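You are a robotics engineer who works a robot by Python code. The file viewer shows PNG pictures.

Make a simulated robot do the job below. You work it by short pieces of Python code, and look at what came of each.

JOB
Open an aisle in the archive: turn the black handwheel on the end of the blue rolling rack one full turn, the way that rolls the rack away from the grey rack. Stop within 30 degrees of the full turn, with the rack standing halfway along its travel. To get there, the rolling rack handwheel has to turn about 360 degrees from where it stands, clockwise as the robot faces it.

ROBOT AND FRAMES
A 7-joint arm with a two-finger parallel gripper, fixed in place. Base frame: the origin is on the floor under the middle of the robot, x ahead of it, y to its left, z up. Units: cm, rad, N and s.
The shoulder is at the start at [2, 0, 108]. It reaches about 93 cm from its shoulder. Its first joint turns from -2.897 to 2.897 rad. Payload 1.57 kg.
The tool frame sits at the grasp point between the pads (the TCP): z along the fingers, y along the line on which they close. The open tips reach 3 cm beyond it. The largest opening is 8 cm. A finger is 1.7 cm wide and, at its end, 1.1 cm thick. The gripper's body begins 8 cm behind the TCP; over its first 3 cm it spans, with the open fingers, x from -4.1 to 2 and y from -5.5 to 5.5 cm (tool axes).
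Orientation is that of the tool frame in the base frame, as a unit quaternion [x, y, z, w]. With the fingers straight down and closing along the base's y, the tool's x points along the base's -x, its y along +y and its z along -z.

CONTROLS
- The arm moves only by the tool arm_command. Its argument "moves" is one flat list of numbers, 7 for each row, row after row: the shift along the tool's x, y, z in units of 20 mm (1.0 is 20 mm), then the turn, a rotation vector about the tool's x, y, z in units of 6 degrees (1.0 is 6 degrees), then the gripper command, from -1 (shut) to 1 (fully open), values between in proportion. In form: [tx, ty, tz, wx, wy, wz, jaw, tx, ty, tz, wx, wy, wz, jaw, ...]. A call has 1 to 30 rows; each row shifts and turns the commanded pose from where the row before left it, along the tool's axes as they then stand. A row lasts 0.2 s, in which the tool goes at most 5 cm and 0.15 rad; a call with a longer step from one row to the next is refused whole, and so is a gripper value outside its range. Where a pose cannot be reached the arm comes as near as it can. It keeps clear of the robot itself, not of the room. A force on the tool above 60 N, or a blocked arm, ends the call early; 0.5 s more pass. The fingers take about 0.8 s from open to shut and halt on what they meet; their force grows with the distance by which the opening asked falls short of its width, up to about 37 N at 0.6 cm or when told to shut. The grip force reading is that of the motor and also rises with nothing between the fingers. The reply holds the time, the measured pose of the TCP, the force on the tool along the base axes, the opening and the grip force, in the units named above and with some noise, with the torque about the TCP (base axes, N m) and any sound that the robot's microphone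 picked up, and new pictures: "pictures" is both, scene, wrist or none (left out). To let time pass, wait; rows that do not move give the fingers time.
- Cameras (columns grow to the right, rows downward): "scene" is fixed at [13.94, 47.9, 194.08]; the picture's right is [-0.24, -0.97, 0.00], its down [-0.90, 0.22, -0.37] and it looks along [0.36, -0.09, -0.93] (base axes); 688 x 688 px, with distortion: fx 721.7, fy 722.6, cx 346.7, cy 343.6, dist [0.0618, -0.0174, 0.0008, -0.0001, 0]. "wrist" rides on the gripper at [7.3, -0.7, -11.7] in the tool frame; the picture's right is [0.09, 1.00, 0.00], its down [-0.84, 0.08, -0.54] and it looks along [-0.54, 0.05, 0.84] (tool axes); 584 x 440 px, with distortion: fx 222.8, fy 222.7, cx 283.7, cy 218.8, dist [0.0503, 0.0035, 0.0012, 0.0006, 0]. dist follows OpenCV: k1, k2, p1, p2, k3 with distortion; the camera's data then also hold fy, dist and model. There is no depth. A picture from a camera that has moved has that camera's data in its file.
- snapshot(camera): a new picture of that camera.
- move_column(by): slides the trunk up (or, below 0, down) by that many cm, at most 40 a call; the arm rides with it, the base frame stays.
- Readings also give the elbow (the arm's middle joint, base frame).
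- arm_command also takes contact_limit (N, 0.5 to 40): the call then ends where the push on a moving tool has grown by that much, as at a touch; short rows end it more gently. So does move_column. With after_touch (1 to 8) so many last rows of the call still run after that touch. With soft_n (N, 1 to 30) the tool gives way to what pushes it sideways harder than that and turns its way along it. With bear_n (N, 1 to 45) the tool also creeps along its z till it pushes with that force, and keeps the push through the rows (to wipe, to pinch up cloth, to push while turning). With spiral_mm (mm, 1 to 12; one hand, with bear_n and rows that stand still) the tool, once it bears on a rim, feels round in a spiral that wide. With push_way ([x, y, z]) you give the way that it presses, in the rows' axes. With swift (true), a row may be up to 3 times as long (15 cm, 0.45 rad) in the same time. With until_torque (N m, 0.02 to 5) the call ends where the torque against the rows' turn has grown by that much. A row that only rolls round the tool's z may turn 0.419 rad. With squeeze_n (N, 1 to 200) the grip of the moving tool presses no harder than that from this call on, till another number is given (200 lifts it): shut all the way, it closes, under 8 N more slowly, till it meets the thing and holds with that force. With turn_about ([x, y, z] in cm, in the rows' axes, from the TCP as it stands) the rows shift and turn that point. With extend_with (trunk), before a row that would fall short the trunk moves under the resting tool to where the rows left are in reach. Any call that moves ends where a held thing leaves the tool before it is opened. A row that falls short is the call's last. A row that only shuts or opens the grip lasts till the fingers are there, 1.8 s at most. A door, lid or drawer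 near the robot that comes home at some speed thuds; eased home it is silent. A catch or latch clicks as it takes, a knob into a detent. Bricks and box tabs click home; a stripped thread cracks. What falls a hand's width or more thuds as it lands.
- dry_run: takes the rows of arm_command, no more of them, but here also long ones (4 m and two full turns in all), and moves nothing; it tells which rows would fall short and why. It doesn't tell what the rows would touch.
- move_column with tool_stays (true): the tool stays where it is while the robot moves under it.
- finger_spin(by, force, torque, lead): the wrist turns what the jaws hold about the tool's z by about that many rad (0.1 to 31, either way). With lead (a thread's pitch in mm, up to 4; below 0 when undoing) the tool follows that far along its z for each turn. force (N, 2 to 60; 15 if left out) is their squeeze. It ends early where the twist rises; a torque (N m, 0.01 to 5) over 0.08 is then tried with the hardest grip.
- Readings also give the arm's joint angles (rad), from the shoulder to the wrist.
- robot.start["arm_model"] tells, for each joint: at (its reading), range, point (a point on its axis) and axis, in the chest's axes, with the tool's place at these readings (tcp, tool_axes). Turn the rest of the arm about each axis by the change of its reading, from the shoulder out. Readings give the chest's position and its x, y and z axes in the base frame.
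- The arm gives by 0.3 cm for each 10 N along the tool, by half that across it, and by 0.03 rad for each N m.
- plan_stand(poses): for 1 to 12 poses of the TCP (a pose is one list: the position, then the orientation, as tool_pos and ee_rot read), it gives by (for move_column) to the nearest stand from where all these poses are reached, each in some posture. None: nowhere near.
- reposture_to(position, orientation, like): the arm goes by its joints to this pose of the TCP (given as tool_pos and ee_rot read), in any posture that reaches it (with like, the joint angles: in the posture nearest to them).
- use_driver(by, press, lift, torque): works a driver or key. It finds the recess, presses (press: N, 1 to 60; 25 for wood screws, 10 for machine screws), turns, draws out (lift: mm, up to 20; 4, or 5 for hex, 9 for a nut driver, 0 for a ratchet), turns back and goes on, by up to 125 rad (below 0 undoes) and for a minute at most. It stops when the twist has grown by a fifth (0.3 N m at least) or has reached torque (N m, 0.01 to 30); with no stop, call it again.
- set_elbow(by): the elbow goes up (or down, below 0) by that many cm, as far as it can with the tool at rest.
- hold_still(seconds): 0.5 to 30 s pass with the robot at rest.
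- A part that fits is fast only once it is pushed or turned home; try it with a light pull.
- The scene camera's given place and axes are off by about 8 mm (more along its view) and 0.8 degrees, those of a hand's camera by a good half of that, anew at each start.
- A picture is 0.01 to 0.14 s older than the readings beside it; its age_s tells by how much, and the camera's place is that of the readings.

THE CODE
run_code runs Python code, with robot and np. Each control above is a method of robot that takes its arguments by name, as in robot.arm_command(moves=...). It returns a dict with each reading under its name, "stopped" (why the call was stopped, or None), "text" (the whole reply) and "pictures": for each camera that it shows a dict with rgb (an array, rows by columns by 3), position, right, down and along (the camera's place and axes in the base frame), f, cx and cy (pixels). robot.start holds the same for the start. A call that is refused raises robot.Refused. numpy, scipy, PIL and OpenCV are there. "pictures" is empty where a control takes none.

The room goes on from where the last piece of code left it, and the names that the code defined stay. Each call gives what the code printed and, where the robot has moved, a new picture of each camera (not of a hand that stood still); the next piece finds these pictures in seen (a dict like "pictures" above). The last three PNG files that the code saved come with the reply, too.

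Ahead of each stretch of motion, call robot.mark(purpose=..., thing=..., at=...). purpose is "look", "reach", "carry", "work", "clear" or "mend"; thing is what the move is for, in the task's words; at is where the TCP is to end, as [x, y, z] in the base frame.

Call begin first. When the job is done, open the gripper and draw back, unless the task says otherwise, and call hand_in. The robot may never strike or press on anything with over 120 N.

Request:
begin()

```text
The code runs in /workdir/runs/start0.
time_s: 0.0
tool_pos: [46.85, 12.91, 134.68]
ee_rot: [0.0, 1.0, -0.001, 0.0]
force: [0.3, -0.6, 0.2]
ft_torque: [0.0, -0.01, 0.01]
grip_width: 7.95
grasp_force: 0.1
joint angles: [-0.33, 0.403, -0.098, 0.737, 0.042, 2.004, 0.258]
elbow: [18.35, 5.1, 139.72]
trunk travel left (down, up): [-26.0, 22.0]
chest position: [-0.01, -0.0, 107.97]
chest axes: [[1.0, 0.0, 0.0], [0.0, 1.0, 0.0], [0.0, 0.0, 1.0]]
at 0 s; pictures: scene, wrist
```

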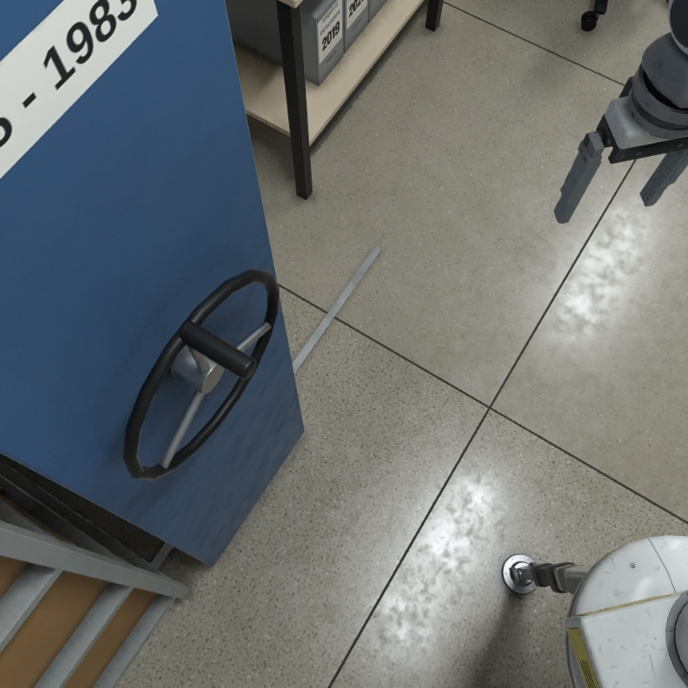

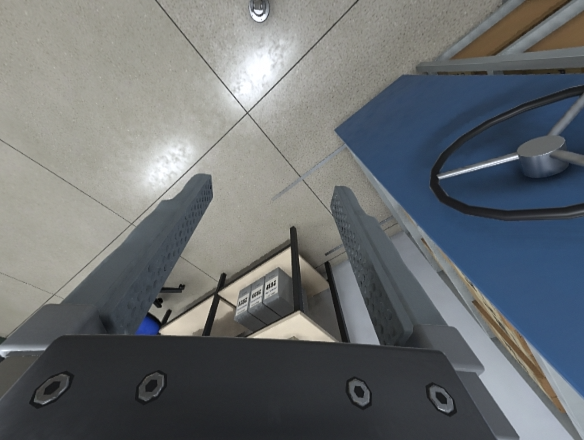

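```python
import cv2, json
from PIL import Image
S=robot.start
print(S.keys())
for k,v in S.items():
    if k not in('pictures',): print(k, v)
for c,p in S['pictures'].items():
    print(c,{k:v for k,v in p.items() if k!='rgb'})
sc=S['pictures']['scene']['rgb']; wr=S['pictures']['wrist']['rgb']
def crop(im,x0,y0,x1,y1,s,name,grid=20,gamma=1.0):
    c=im[y0:y1,x0:x1]
    c=(255*(c/255.)**gamma).astype(np.uint8)
    c=cv2.resize(c,None,fx=s,fy=s,interpolation=cv2.INTER_CUBIC)
    if grid:
        for x in range((x0//grid+1)*grid,x1,grid):
            X=int((x-x0+0.5)*s); cv2.line(c,(X,0),(X,8),(255,255,0),1); cv2.putText(c,str(x),(X-12,20),0,0.4,(255,255,0),1)
            for y in range((y0//grid+1)*grid,y1,grid):
                cv2.circle(c,(X,int((y-y0+0.5)*s)),1,(255,255,0),-1)
        for y in range((y0//grid+1)*grid,y1,grid):
            Y=int((y-y0+0.5)*s); cv2.line(c,(0,Y),(8,Y),(255,255,0),1); cv2.putText(c,str(y),(10,Y+4),0,0.4,(255,255,0),1)
    Image.fromarray(c).save(name)
crop(sc,105,255,315,495,5,'a.png',gamma=0.6)
crop(wr,410,70,584,240,6,'b.png',gamma=0.6)
```

```text
dict_keys(['stopped', 'text', 'time_s', 'tool_pos', 'ee_rot', 'force', 'ft_torque', 'grip_width', 'grasp_force', 'joint angles', 'elbow', 'trunk travel left (down, up)', 'chest position', 'chest axes', 'pictures', 'arm_model'])
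stopped None
text time_s: 0.0
tool_pos: [46.85, 12.91, 134.68]
ee_rot: [0.0, 1.0, -0.001, 0.0]
force: [0.3, -0.6, 0.2]
ft_torque: [0.0, -0.01, 0.01]
grip_width: 7.95
grasp_force: 0.1
joint angles: [-0.33, 0.403, -0.098, 0.737, 0.042, 2.004, 0.258]
elbow: [18.35, 5.1, 139.72]
trunk travel left (down, up): [-26.0, 22.0]
chest position: [-0.01, -0.0, 107.97]
chest axes: [[1.0, 0.0, 0.0], [0.0, 1.0, 0.0], [0.0, 0.0, 1.0]]
time_s 0.0
tool_pos [46.85, 12.91, 134.68]
ee_rot [0.0, 1.0, -0.001, 0.0]
force [0.3, -0.6, 0.2]
ft_torque [0.0, -0.01, 0.01]
grip_width 7.95
grasp_force 0.1
joint angles [-0.33, 0.403, -0.098, 0.737, 0.042, 2.004, 0.258]
elbow [18.35, 5.1, 139.72]
trunk travel left (down, up) [-26.0, 22.0]
chest position [-0.01, -0.0, 107.97]
chest axes [[1.0, 0.0, 0.0], [0.0, 1.0, 0.0], [0.0, 0.0, 1.0]]
arm_model {'at': [-0.33057, 0.40282, -0.09844, 0.7367, 0.04259, 2.00346, 0.25761], 'range': [[-2.86234, 2.86234], [-1.46608, 2.05949], [-2.56563, 2.56563], [0.03491, 2.56563], [-2.86234, 2.86234], [-2.00713, 2.00713], [-3.00197, 3.00197]], 'point': [[2.0, 0.0, -14.0], [2.0, 0.0, 0.0], [6.0, 1.37, 9.94], [18.42, 5.28, 31.78], [26.55, 7.57, 39.45], [46.84, 12.92, 49.14], [46.84, 12.92, 42.14]], 'axis': [[0.0, 0.0, -1.0], [-0.3245, 0.9459, 0.0], [0.3708, 0.1272, 0.92], [-0.2375, 0.9706, -0.0385], [0.8778, 0.2314, 0.4193], [-0.2549, 0.967, 0.0001], [0.0, 0.0001, -1.0]], 'slides': [False, False, False, False, False, False, False], 'tcp': [46.84, 12.92, 26.64], 'tool_axes': [[-1.0, -0.0001, 0.0], [-0.0001, 1.0, 0.0001], [0.0, 0.0001, -1.0]]}
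scene {'position': array([ 13.94,  47.9 , 194.08]), 'right': array([-0.2383, -0.9712,  0.    ]), 'down': array([-0.9022,  0.2213, -0.3701]), 'along': array([ 0.3595, -0.0882, -0.929 ]), 'f': 721.7, 'cx': 346.7, 'cy': 343.6, 'fy': 722.6, 'dist': array([ 0.0618, -0.0174,  0.0008, -0.0001,  0.    ]), 'model': 'radial', 'age_s': 0.09}
wrist {'position': array([ 39.44,  12.14, 146.36]), 'right': array([-9.170e-02,  9.957e-01,  1.000e-04]), 'down': array([0.836 , 0.077 , 0.5433]), 'along': array([ 0.5411,  0.0499, -0.8395]), 'f': 222.8, 'cx': 283.7, 'cy': 218.8, 'fy': 222.7, 'dist': array([0.0503, 0.0035, 0.0012, 0.0006, 0.    ]), 'model': 'radial', 'age_s': 0.102}
at 0 s; pictures: a.png, b.png
```

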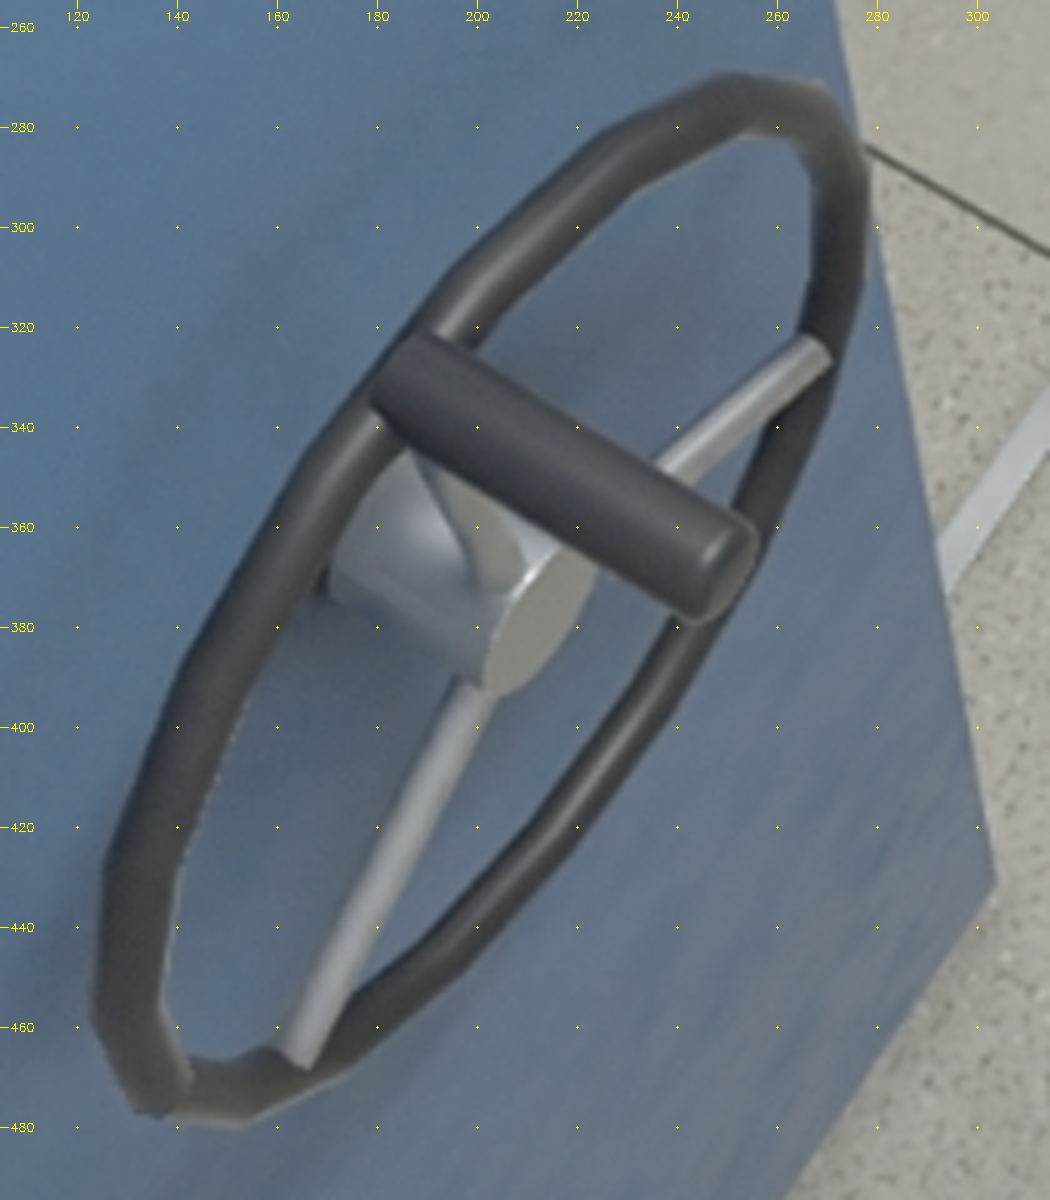

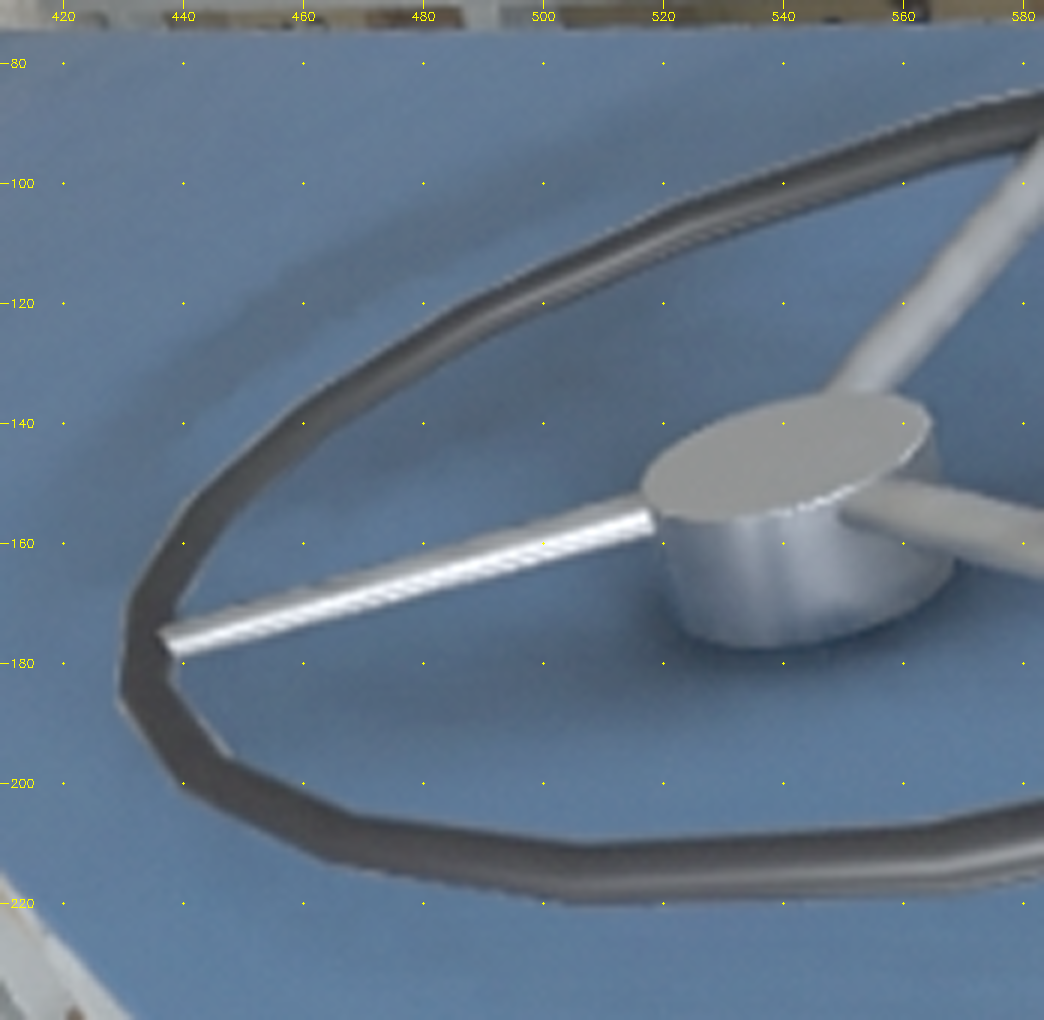

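```python
from scipy.spatial.transform import Rotation as R
from scipy.optimize import least_squares
np.set_printoptions(precision=3,suppress=True,linewidth=160)
def K(c): return np.array([[c['f'],0,c['cx']],[0,c['fy'],c['cy']],[0,0,1.]])
def Rc(c): return np.array([c['right'],c['down'],c['along']]).T
def ray(c,uv):
    p=cv2.undistortPoints(np.array([[uv]],float),K(c),np.array(c['dist']))[0,0]
    d=Rc(c)@np.array([p[0],p[1],1]); return np.array(c['position']),d/np.linalg.norm(d)
def proj(c,P):
    P=np.atleast_2d(P); q=(P-c['position'])@Rc(c)
    return cv2.projectPoints(q.astype(float),np.zeros(3),np.zeros(3),K(c),np.array(c['dist']))[0][:,0]
def tri(obs):
    A=np.zeros((3,3));b=np.zeros(3);rs=[ray(c,u) for c,u in obs]
    for o,d in rs:
        M=np.eye(3)-np.outer(d,d);A+=M;b+=M@o
    P=np.linalg.solve(A,b)
    return P,[round(float(np.linalg.norm(np.cross(P-o,d))),2) for o,d in rs]
def onz(c,uv,z=0):
    o,d=ray(c,uv); return o+d*(z-o[2])/d[2]
C0=S['pictures']['scene'];W0=S['pictures']['wrist']
for n,a,b in [('hub',(212.5,378),(540.5,145)),('spoke',(268.5,324),(437.5,176.5)),('cornerR',(304,431),(335,130)),('cornerL',(213,567),(403,75)),('cross',(490,407),(247,112)),('railend',(378,249),(273,198))]:
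    print(n,tri([(C0,a),(W0,b)]))
print(onz(C0,(378,249)),onz(C0,(296,367)),onz(C0,(163,553)))
print(onz(C0,(490,407)),onz(C0,(329,687)),onz(C0,(279,285)),onz(C0,(636,158)))
crop(sc,0,400,344,688,3,'a.png',gamma=0.6)
crop(wr,230,0,584,300,3,'b.png',gamma=0.7)
crop(sc,200,0,688,450,2,'c.png',gamma=0.7,grid=40)
```

```text
hub (array([ 47.375,  57.429, 105.042]), [0.49, 0.49])
spoke (array([56.671, 49.008, 97.411]), [0.34, 0.34])
cornerR (array([66.569, 46.897, -1.45 ]), [0.52, 0.52])
cornerL (array([36.668, 76.892, -0.137]), [0.98, 0.98])
cross (array([ 63.411,  -8.918, -13.014]), [0.99, 0.99])
railend (array([121.162,  11.259,  -8.648]), [0.29, 0.29])
[116.907  12.806   0.   ] [85.517 45.252  0.   ] [44.055 89.195  0.   ]
[61.065 -4.816  0.   ] [ 3.798 54.767  0.   ] [112.156  44.639   0.   ] [128.802 -75.046   0.   ]
at 0 s; pictures: a.png, b.png, c.png
```

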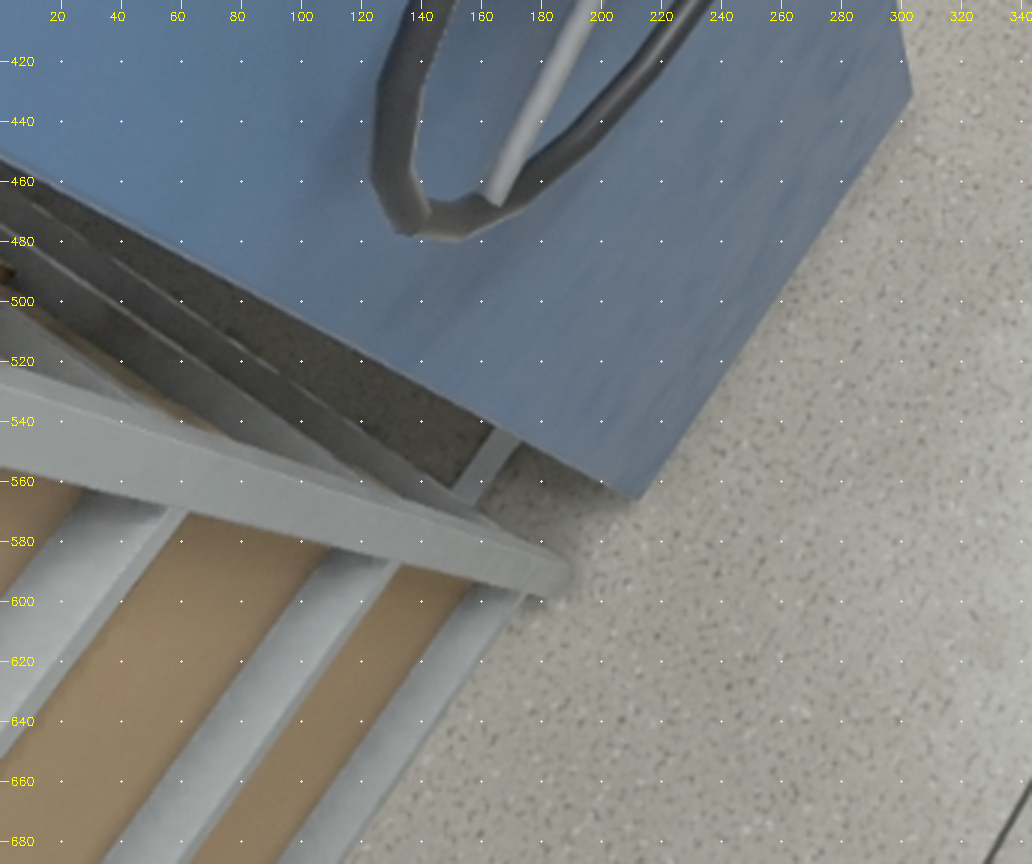

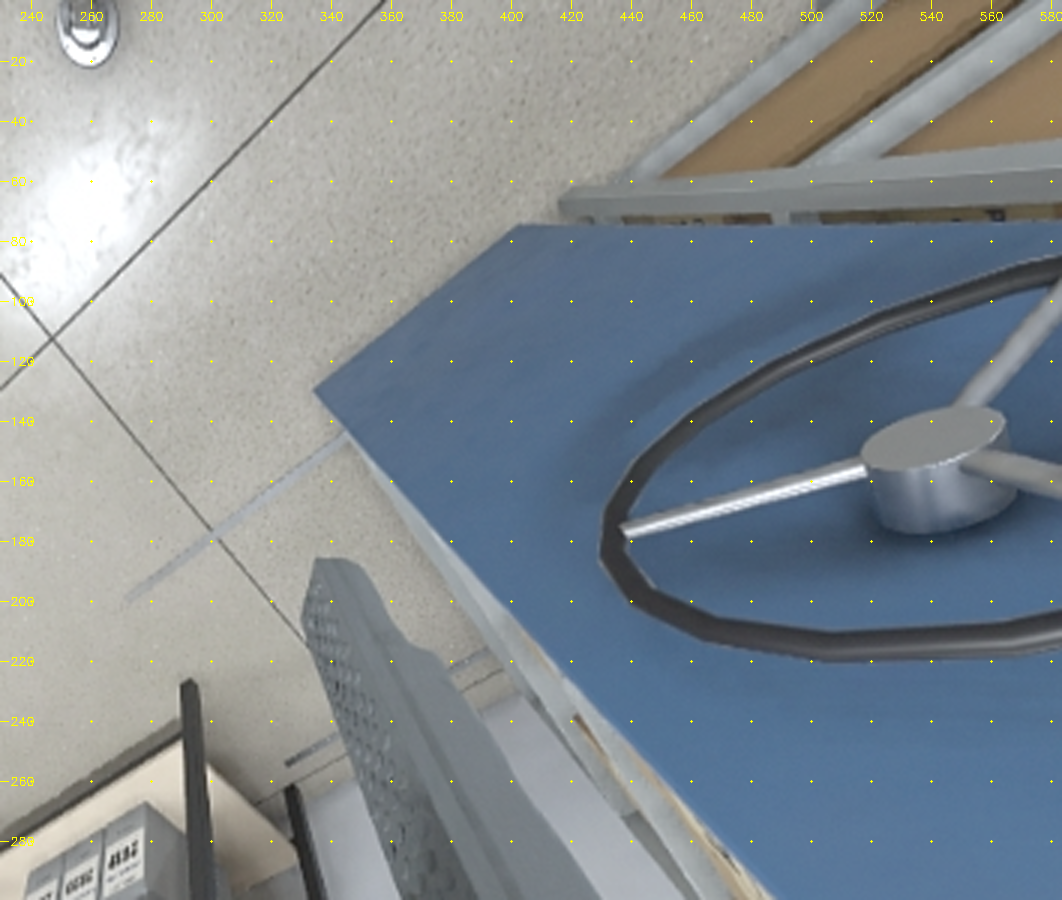

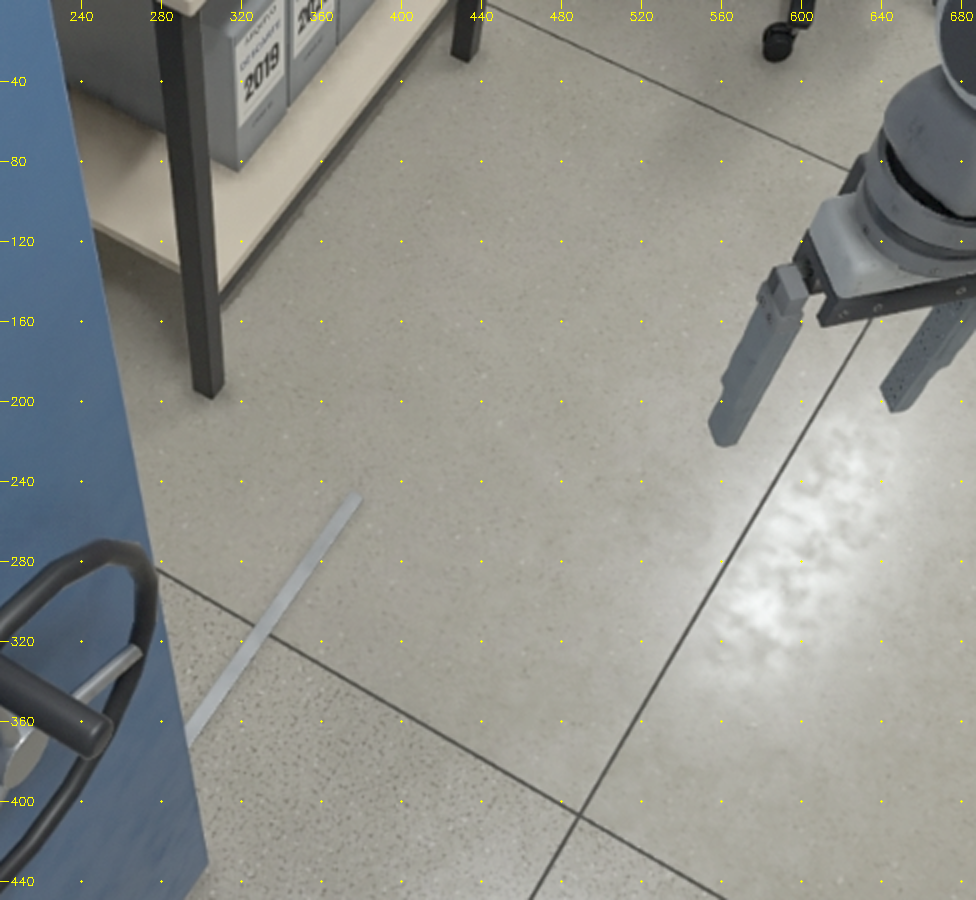

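```python
def avg(cam,n=6):
    ps=[robot.snapshot(camera=cam)['pictures'][cam] for _ in range(n)]
    c=dict(ps[-1]); c['rgb']=np.mean([p['rgb'].astype(float) for p in ps],0).round().astype(np.uint8)
    for k in('position','right','down','along'): c[k]=np.mean([p[k] for p in ps],0)
    return c
C0=avg('scene',4);W0=avg('wrist',4)
sc=C0['rgb'];wr=W0['rgb']
print(W0['position'],W0['along'])
crop(sc,540,120,688,240,7,'a.png',gamma=0.7,grid=10)
crop(wr,0,0,584,440,2,'b.png',gamma=0.8,grid=40)
crop(sc,480,510,688,688,5,'c.png',gamma=0.8,grid=20)
```

```text
[ 39.44  12.14 146.36] [ 0.541  0.05  -0.84 ]
at 0 s; pictures: a.png, b.png, c.png
```

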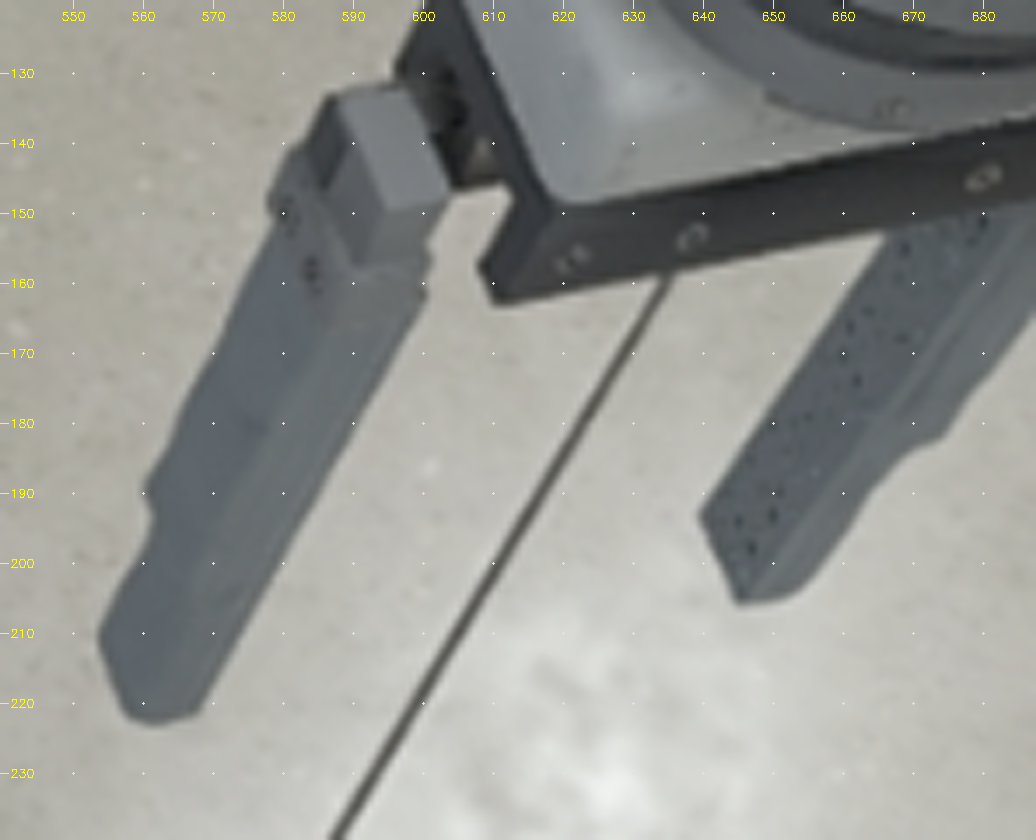

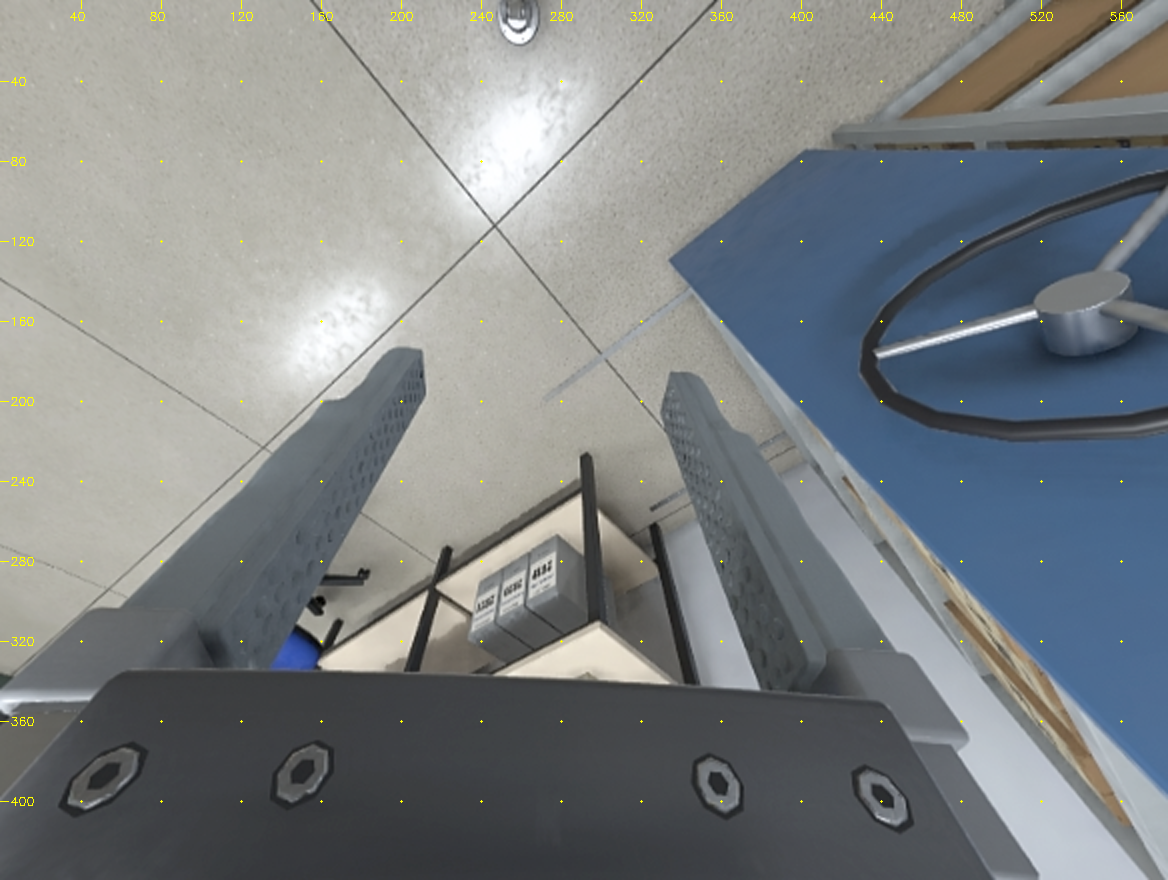

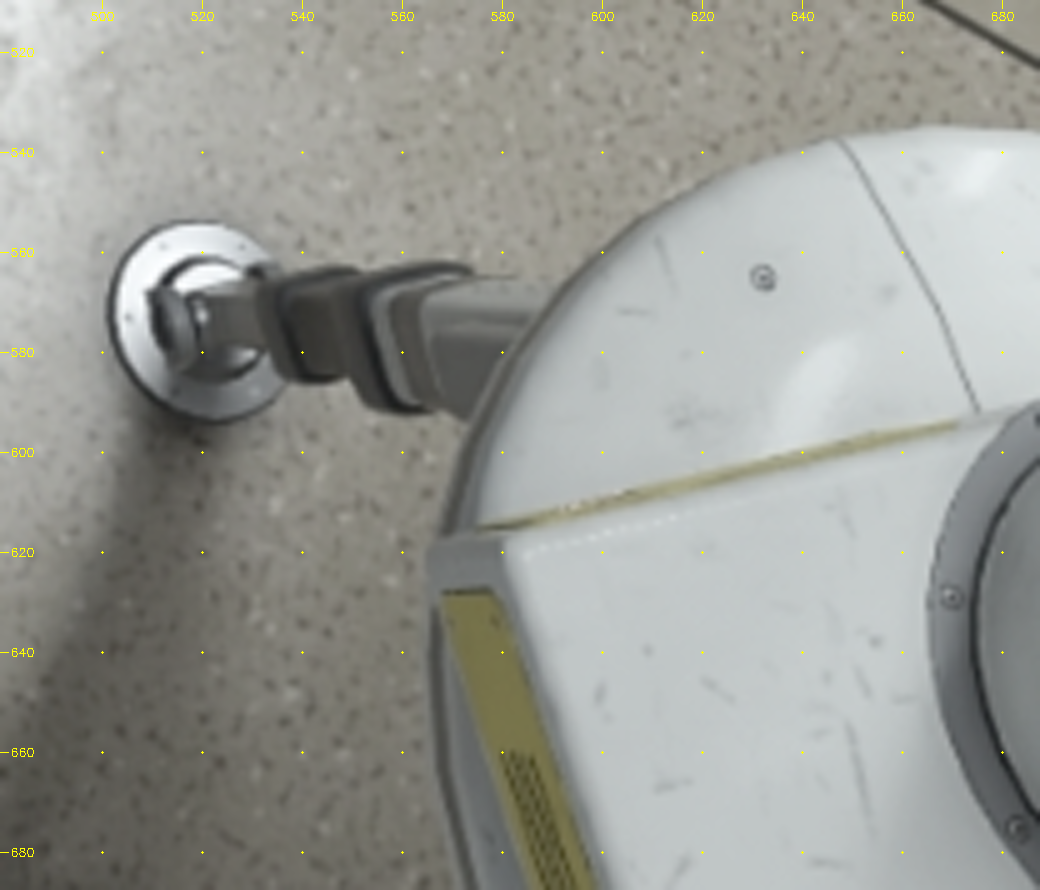

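```python
from scipy.ndimage import map_coordinates, gaussian_filter
def trace(im,a,b,n=12,w=5,kind='dark',chan=None):
    g=im.astype(float).mean(2) if chan is None else chan(im.astype(float))
    g=gaussian_filter(g,0.7)
    a=np.array(a,float);b=np.array(b,float);d=(b-a)/np.linalg.norm(b-a);nn=np.array([-d[1],d[0]]);out=[]
    s=np.arange(-w,w+.01,0.1)
    for t in np.linspace(0,1,n):
        p=a+(b-a)*t
        pr=np.mean([map_coordinates(g,[(p[1]+k*d[1])+s*nn[1],(p[0]+k*d[0])+s*nn[0]],order=3,mode='nearest') for k in(-2,-1,0,1,2)],0)
        i=np.argmin(pr) if kind=='dark' else np.argmax(np.abs(np.gradient(pr)))
        out.append(p+s[i]*nn)
    return np.array(out)
blue=lambda f:f[...,2]-f[...,0]
L={}
L['sA']=np.vstack([trace(sc,(332,682),(484,417),10),trace(sc,(496,396),(632,165),10)])
L['sB']=np.vstack([trace(sc,(345,323),(480,401),6),trace(sc,(500,413),(680,519),8),trace(sc,(285,288),(320,308),3)])
L['sC']=trace(sc,(452,6),(618,82),8)
L['wA']=np.vstack([trace(wr,(352,4),(253,106),8),trace(wr,(241,118),(60,289),12,w=3)])
L['wB']=np.vstack([trace(wr,(160,5),(242,106),8),trace(wr,(253,119),(294,170),5,w=3),trace(wr,(307,186),(326,207),3,w=3)])
L['wC']=np.vstack([trace(wr,(5,141),(122,217),8,w=3),trace(wr,(184,258),(212,277),3,w=3)])
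L['sR']=np.vstack([trace(sc,(226,5),(270,255),10,kind='edge',chan=blue),trace(sc,(283,315),(302,422),5,kind='edge',chan=blue)])
L['sL']=trace(sc,(5,455),(205,562),12,kind='edge',chan=blue)
L['sBot']=trace(sc,(218,560),(299,438),8,kind='edge',chan=blue)
L['wR']=trace(wr,(340,136),(578,393),14,kind='edge',chan=blue)
L['wL']=trace(wr,(410,75),(578,75),10,w=3,kind='edge',chan=blue)
L['wBot']=trace(wr,(340,125),(398,78),6,kind='edge',chan=blue)
def adj(c,p):
    c=dict(c);M=R.from_rotvec(p[3:6]).as_matrix()@Rc(c);c['position']=np.array(c['position'])+p[:3]
    c['right'],c['down'],c['along']=M.T;return c
def lres(c,pts,P,d):
    n=np.cross(P-c['position'],d);n/=np.linalg.norm(n)
    out=[]
    for u in pts:
        r=ray(c,u)[1]; out.append(r@n*c['f']/(r@c['along']))
    return np.array(out)
T0=np.array([46.84,12.915,134.65]);R0=R.from_quat(S['ee_rot']).as_matrix()
pairs=[((212.5,378),(540.5,145)),((268.5,324),(437.5,176.5)),((621.3,156.5),(440.5,398.7)),((638.5,153.5),(358.5,392)),((680,144.8),(151,386.3))]
P0=np.array([tri([(C0,a),(W0,b)])[0] for a,b in pairs])
def res0(x,split=False):
    C=adj(C0,x[:6]);W=adj(W0,x[6:12]);yaw,a,b,c2,pn,pl,pr,pz,fw,fz=x[12:22];P=x[22:22+3*len(pairs)].reshape(-1,3)
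    n=np.array([np.cos(yaw),np.sin(yaw),0]);u=np.array([n[1],-n[0],0]);z=np.array([0,0,1.])
    r={}
    r['prior']=np.r_[x[:3]/0.6,x[3:6]/0.009,x[6:9]/0.3,x[9:12]/0.005,(fw-0.8)/0.1,(fz-3)/0.1]
    for k,cam in(('s',C),('w',W)):
        r[k+'A']=lres(cam,L[k+'A'],a*n,u)/.5;r[k+'B']=lres(cam,L[k+'B'],b*u,n)/.5;r[k+'C']=lres(cam,L[k+'C'],c2*u,n)/.5
        r[k+'R']=lres(cam,L[k+'R'],pn*n+pr*u,z)/.7;r[k+'L']=lres(cam,L[k+'L'],pn*n+pl*u,z)/.7;r[k+'Bot']=lres(cam,L[k+'Bot'],pn*n+pz*z,u)/.7
    r['pairs']=np.r_[(proj(C,P)-[p[0] for p in pairs]).ravel(),(proj(W,P)-[p[1] for p in pairs]).ravel()]/.8
    F=np.array([[fw,-3.975,fz],[-fw,-3.975,fz],[fw,3.975,fz],[-fw,3.975,fz]])@R0.T+T0
    r['fs']=(proj(C,F[:2])-[(645,205.7),(639.5,193.3)]).ravel()/1
    r['fw']=(proj(W,F)-[(210.5,174),(212,194),(334.5,185.5),(330,205)]).ravel()/1.5
    return r if split else np.concatenate(list(r.values()))
x0=np.r_[np.zeros(12),np.radians(44),40,45,140,80,-30,12,2,.8,3,P0.ravel()]
sol=least_squares(res0,x0,loss='soft_l1');X0=sol.x
print(X0[:6],X0[6:12],np.degrees(X0[12]),X0[13:22],X0[22:].reshape(-1,3),sep='\n')
for k,v in res0(X0,True).items(): print(k,np.round(v,1))
print(np.sqrt(np.diag(np.linalg.inv(sol.jac.T@sol.jac))))
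```

```text
[-0.299 -0.229  0.274 -0.007 -0.004  0.013]
[ 0.851  0.816 -1.271  0.007 -0.005 -0.001]
44.64094009000125
[ 40.2    47.922 171.445  79.772 -27.736  14.022   2.653   0.746   2.976]
[[ 47.84   57.108 105.14 ]
 [ 56.862  48.654  98.238]
 [ 45.077  16.254 143.319]
 [ 45.031  14.749 143.326]
 [ 45.036  11.125 143.318]]
prior [-0.5 -0.4  0.5 -0.8 -0.4  1.4  2.8  2.7 -4.2  1.3 -1.  -0.3 -0.5 -0.2]
sA [ 0.1 -0.1 -0.  -0.1  0.   0.  -0.   0.  -0.   0.1  0.1  0.   0.   0.  -0.1 -0.1 -0.1 -0.1  0.1  0.2]
sB [ 0.1 -0.1 -0.  -0.   0.   0.   0.  -0.1 -0.2  0.1  0.  -0.1  0.  -0.   0.2 -0.1  0.1]
sC [-0.1 -0.2 -0.  -0.1  0.  -0.  -0.   0.1]
sR [ 0.1 -0.1  0.1 -0.1  0.2 -0.  -0.3 -0.2 -0.2 -0.2 -0.1 -0.3 -0.2 -0.3 -0.2]
sL [ 0.1 -0.   0.1 -0.1 -0.   0.1 -0.3 -0.2  0.3  0.8  0.2  0.4]
sBot [ 0.1  0.2  0.1 -0.1  0.2  0.   0.   0.3]
wA [-0.1 -0.1  0.  -0.  -0.2  0.  -0.  -0.1 -0.1  0.   0.1 -0.2 -0.1  0.   0.1  0.2 -0.   0.1  0.2  0.2]
wB [-0.   0.  -0.   0.1 -0.   0.  -0.  -0.1 -0.2  0.   0.1 -0.1  0.  -0.1  0.  -0.1]
wC [ 0.2  0.  -0.2 -0.   0.2  0.  -0.1 -0.   0.3  0.2  0.3]
wR [ 0.2  0.5 -0.1 -0.   0.3  0.   0.1  0.3 -0.   0.1  0.5 -0.  -0.3  0. ]
wL [ 0.  -0.  -0.2 -0.3 -0.4 -0.3 -0.3 -0.4 -0.5 -0.4]
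wBot [-0.3 -0.1 -0.3 -0.2 -0.1 -0.3]
pairs [ 0.1  0.2  0.   0.1  0.1 -0.2  0.2 -0.3 -0.6  0.2  0.   0.2  0.   0.2  0.  -0.   0.  -0.1 -0.1  0. ]
fs [-0.   0.  -0.   0.1]
fw [ 0.1  0.3  0.5  1.  -0.1 -0.6 -0.3 -0.4]
[0.221 0.222 0.279 0.001 0.001 0.005 0.084 0.06  0.158 0.001 0.001 0.005 0.005 0.18  0.238 0.329 0.203 0.284 0.215 0.841 0.047 0.102 0.234 0.213 0.249 0.235
 0.196 0.341 0.094 0.07  0.155 0.105 0.06  0.156 0.14  0.079 0.164]
at 0 s; pictures: none, as the robot has not moved
```

```python
C=adj(C0,X0[:6]);W=adj(W0,X0[6:12]);yaw=X0[12]
n=np.array([np.cos(yaw),np.sin(yaw),0]);u=np.array([n[1],-n[0],0]);ez=np.array([0,0,1.])
B=np.array([u,n,ez]).T  # rack frame (right, into, up) -> base
def onn(c,uv,d):
    o,r=ray(c,uv);return (o+r*(d-o@n)/(r@n))@B
print(X0[22:28].reshape(2,3)@B)
for nm,p in [('spokeR',(268.5,324)),('spokeL',(163.5,465.5)),('hbase',(185,328))]:
    print(nm,onn(C,p,74.7),onn(C,p,75.2))
for zz in(119,119.3,119.6): print(zz,onz(C,(248.5,368.5),zz)@B,onz(C,(185,328),zz)@B)
def circ(c,r,N=60):
    t=np.linspace(0,2*np.pi,N);return (np.array(c)+np.c_[r*np.cos(t),0*t,r*np.sin(t)])@B.T
def overlay(cam,curves,box,s,name,gamma=0.6):
    x0,y0,x1,y1=box
    c=(255*(cam['rgb'][y0:y1,x0:x1]/255.)**gamma).astype(np.uint8);c=cv2.resize(c,None,fx=s,fy=s,interpolation=cv2.INTER_CUBIC)
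    for P,col in curves:
        q=((proj(cam,P)-[x0,y0]+.5)*s).round().astype(np.int32);cv2.polylines(c,[q],False,col,1,cv2.LINE_AA)
    Image.fromarray(c).save(name)
cu,cz,Rw=-6.95,105.15,14.1
cur=[(circ([cu,74.17,cz],2.8),(255,0,0)),(circ([cu,75.2,cz],Rw),(0,255,0)),(circ([cu-.1,75.0,cz+Rw],1.25),(255,255,0)),(circ([cu-.1,66.3,cz+Rw],1.25),(255,255,0))]
overlay(C,cur,(105,255,315,495),5,'a.png');overlay(W,cur,(410,70,584,240),6,'b.png')
```

```text
[[ -7.018  74.167 105.14 ]
 [  5.336  74.647  98.238]]
spokeR [ 5.385 74.7   98.13 ] [ 5.857 75.2   96.603]
spokeL [-19.1    74.7    98.358] [-19.017  75.2    96.834]
hbase [ -6.979  74.7   120.941] [ -6.704  75.2   119.776]
119 [ -6.672  66.68  119.   ] [ -6.52   75.533 119.   ]
119.3 [ -6.742  66.586 119.3  ] [ -6.591  75.404 119.3  ]
119.6 [ -6.812  66.493 119.6  ] [ -6.662  75.275 119.6  ]
at 0 s; pictures: a.png, b.png
```

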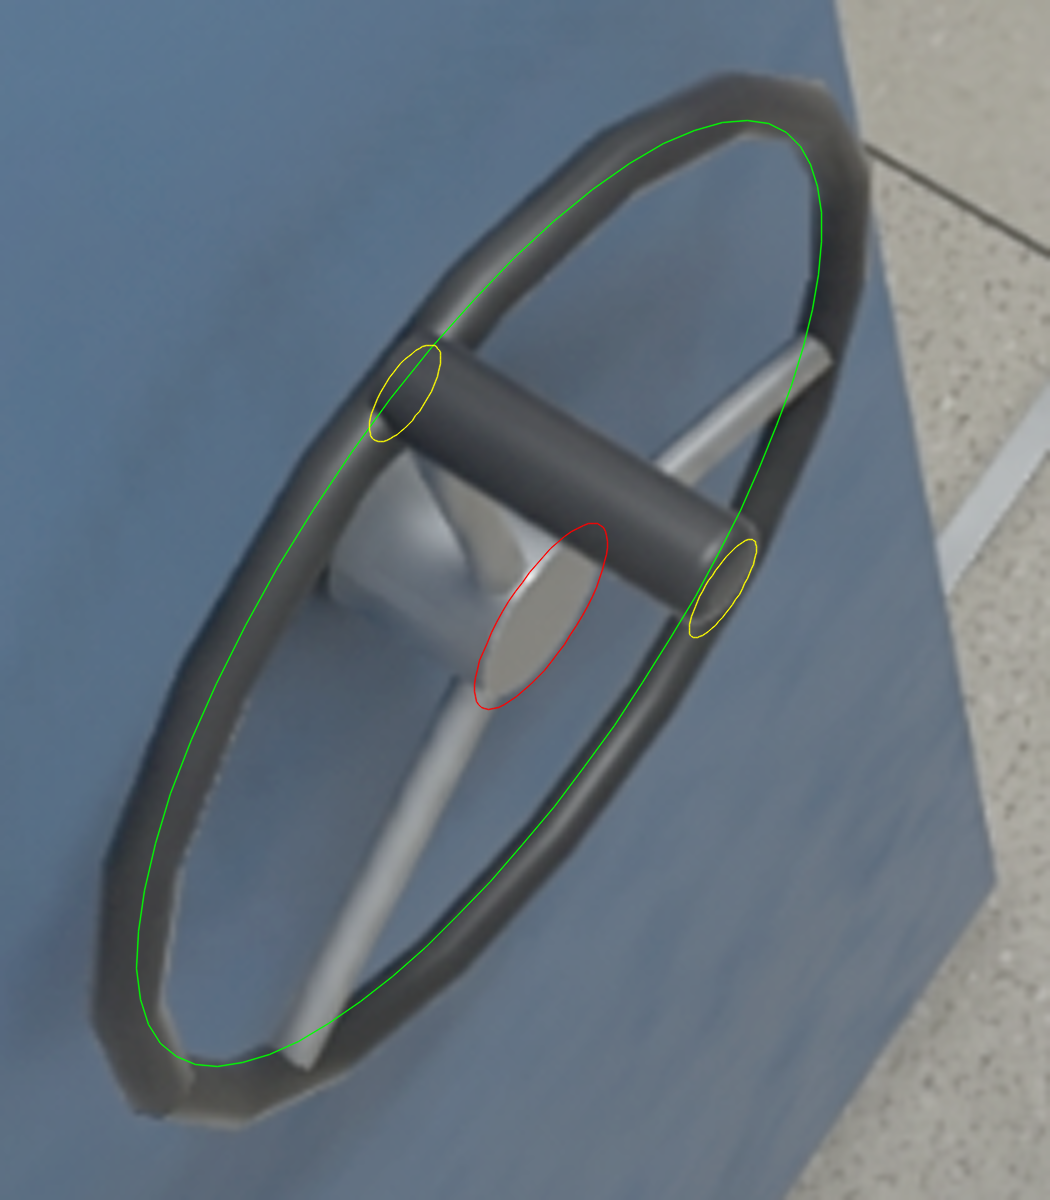

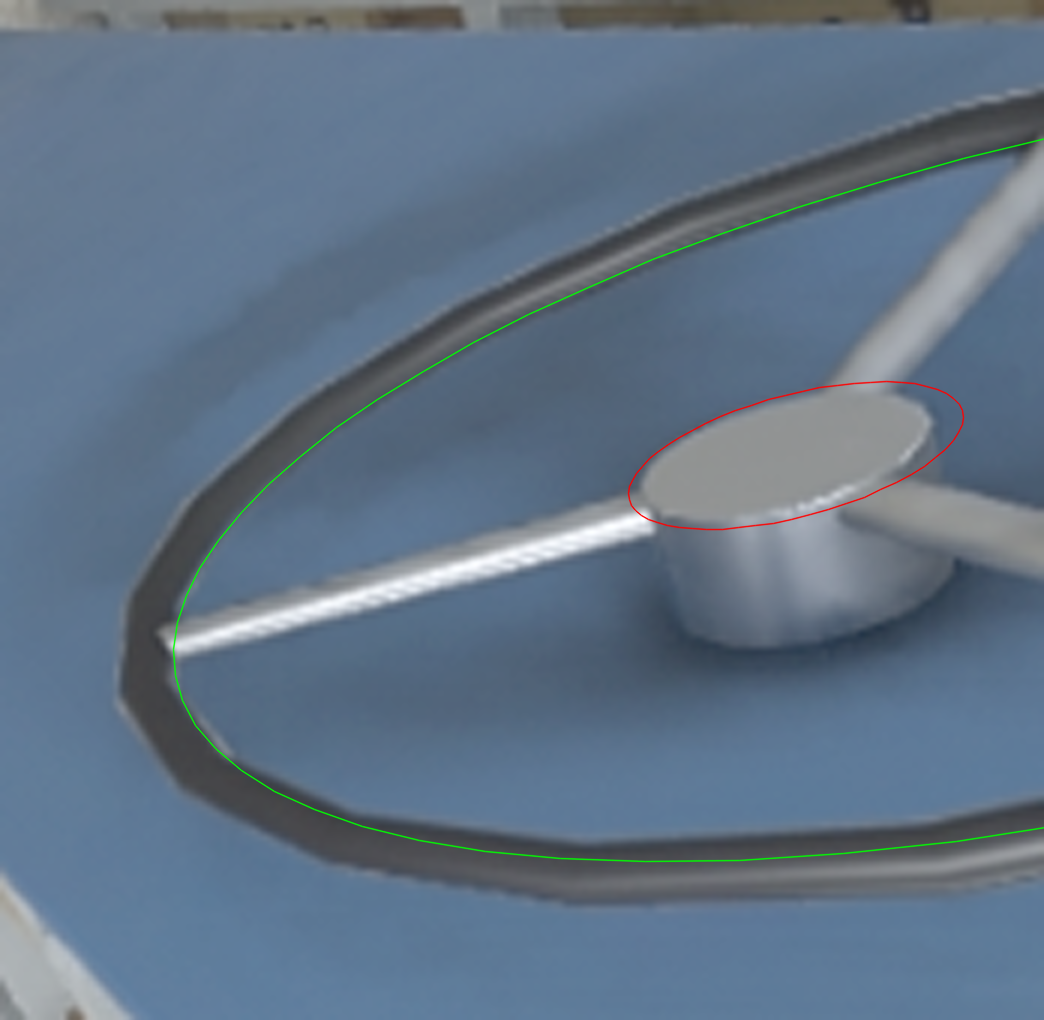

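```python
AM=S['arm_model']
def fk(q,chest=np.array([0,0,107.97])):
    M=np.eye(3);t=np.zeros(3);pts=[]
    for i in range(7):
        a=np.array(AM['axis'][i]);a=a/np.linalg.norm(a);p=np.array(AM['point'][i])
        pts.append(M@p+t+chest)
        Q=R.from_rotvec(a*(q[i]-AM['at'][i])).as_matrix()
        t=M@(p-Q@p)+t;M=M@Q
    return M@np.array(AM['tcp'])+t+chest,M@np.array(AM['tool_axes']).T,np.array(pts)
def ik(P,M,q0):
    def f(q):
        p,m,_=fk(q);return np.r_[p-P,30*R.from_matrix(m@M.T).as_rotvec(),0.3*(q-q0)]
    return least_squares(f,q0).x
def ori(roll):
    # roll 0: fingers into the panel, camera on top; positive = clockwise as the robot faces it
    M=np.array([ez,np.cross(n,ez),n]).T
    return M@R.from_rotvec([0,0,roll]).as_matrix()
def rows(P,M,poses,jaw):
    out=[]
    for i,(p,m) in enumerate(poses):
        out+=list(M.T@(p-P)/2)+list(np.degrees(R.from_matrix(M.T@m).as_rotvec())/6)+[jaw[i] if hasattr(jaw,'__len__') else jaw]
        P,M=p,m
    return [float(v) for v in out]
cu,cz,Rw=-6.95,105.15,15.0
r0=np.radians(20)
Ppre=B@[cu,57,cz+Rw];Mpre=ori(r0)
rv=R.from_matrix(R0.T@Mpre).as_rotvec();print(rv,np.linalg.norm(rv))
app=[(T0+(Ppre-T0)*s,R0@R.from_rotvec(rv*s).as_matrix()) for s in np.linspace(0,1,9)[1:]]
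def crank(k,N):
    return [(B@[cu+k*t+Rw*np.sin(t),69.5,cz+Rw*np.cos(t)],ori(r0+t*(2*np.pi-2*r0)/(2*np.pi))) for t in np.linspace(0,2*np.pi,N+1)]
q=np.array(AM['at'])
for p,m in app+crank(4,20):
    q=ik(p,m,q);print(p@B,q,fk(q)[2][3]@B)
print(robot.dry_run(moves=rows(T0,R0,app+crank(4,20),1))['text'])
```

```text
[-1.717  1.088  1.983] 2.839880746940489
[ 19.889  44.227 132.838] [-0.305  0.376 -0.09   0.86   0.3    1.948  0.574] [  9.172  15.874 140.193]
[ 16.055  46.052 131.025] [-0.294  0.296 -0.093  1.099  0.537  1.775  0.816] [  8.095  13.451 141.407]
[ 12.221  47.877 129.213] [-0.301  0.198 -0.091  1.38   0.76   1.542  0.978] [  6.481  10.537 142.591]
[  8.387  49.701 127.4  ] [-0.324  0.102 -0.073  1.666  1.004  1.275  1.066] [  4.728   7.641 143.435]
[  4.553  51.526 125.588] [-0.37   0.023 -0.028  1.934  1.336  0.996  1.057] [  3.178   5.273 143.88 ]
[  0.718  53.351 123.775] [-0.45  -0.014  0.056  2.151  1.879  0.751  0.863] [  2.158   4.234 144.012]
[ -3.116  55.175 121.963] [-0.592  0.025  0.164  2.273  2.719  0.683  0.419] [  1.646   5.715 143.872]
[ -6.95  57.   120.15] [-0.803  0.154  0.239  2.256  3.483  0.874  0.087] [  0.383  10.205 143.031]
[ -6.95  69.5  120.15] [-0.796  0.435  0.206  1.839  3.447  0.736  0.032] [  0.393  19.606 139.208]
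[ -1.058  69.5   119.416] [-0.602  0.438  0.287  1.872  3.267  0.737  0.415] [  3.657  19.535 139.185]
[  4.38   69.5   117.285] [-0.418  0.486  0.371  1.889  3.099  0.77   0.768] [  7.176  20.218 138.316]
[  8.955  69.5   113.967] [-0.262  0.575  0.449  1.89   2.966  0.823  1.067] [ 11.053  21.414 136.513]
[ 12.342  69.5   109.785] [-0.143  0.694  0.519  1.878  2.867  0.88   1.313] [ 15.083  22.788 133.737]
[ 14.333  69.5   105.15 ] [-0.057  0.832  0.584  1.856  2.795  0.93   1.52 ] [ 18.843  24.092 130.095]
[ 14.856  69.5   100.515] [-0.002  0.977  0.647  1.831  2.745  0.971  1.702] [ 21.929  25.213 125.866]
[13.982 69.5   96.333] [0.031 1.117 0.711 1.808 2.713 1.005 1.867] [ 24.111  26.139 121.425]
[11.92  69.5   93.015] [0.045 1.247 0.782 1.792 2.698 1.032 2.021] [ 25.375  26.894 117.142]
[ 8.995 69.5   90.884] [0.047 1.361 0.862 1.786 2.7   1.054 2.165] [ 25.87   27.509 113.306]
[ 5.616 69.5   90.15 ] [0.042 1.457 0.955 1.791 2.72  1.072 2.3  ] [ 25.83   28.001 110.095]
[ 2.238 69.5   90.884] [0.033 1.535 1.06  1.809 2.755 1.087 2.427] [ 25.512  28.371 107.578]
[-0.687 69.5   93.015] [0.027 1.597 1.179 1.835 2.807 1.097 2.547] [ 25.146  28.605 105.73 ]
[-2.749 69.5   96.333] [0.025 1.644 1.31  1.865 2.876 1.101 2.663] [ 24.916  28.67  104.462]
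[ -3.623  69.5   100.515] [0.031 1.681 1.451 1.895 2.96  1.098 2.775] [ 24.948  28.524 103.635]
[ -3.1   69.5  105.15] [0.047 1.71  1.599 1.916 3.059 1.085 2.884] [ 25.3    28.118 103.081]
[ -1.11   69.5   109.785] [0.072 1.737 1.748 1.924 3.171 1.061 2.991] [ 25.958  27.422 102.612]
[  2.278  69.5   113.967] [0.105 1.766 1.894 1.913 3.293 1.024 3.092] [ 26.831  26.443 102.052]
[  6.853  69.5   117.285] [0.143 1.8   2.029 1.88  3.423 0.977 3.187] [ 27.772  25.244 101.269]
[ 12.291  69.5   119.416] [0.182 1.84  2.15  1.826 3.557 0.921 3.272] [ 28.613  23.938 100.202]
[ 18.183  69.5   120.15 ] [0.215 1.887 2.254 1.753 3.693 0.862 3.345] [29.217 22.661 98.859]
would fall short: row 8, 9, 10, 11, 12, 13, 14, 15, 16, 17, 18, 19, 20, 21, 22, 23, 24, 25, 26, 27, 28, 29 (row 8: joint 5 at its end (1 is at the shoulder); short by 3.9 cm and 0.297 rad; another posture of the arm reaches the last pose; with extend_with the robot looks for a place from which the rows are in reach)
at 0 s; pictures: scene, wrist
```

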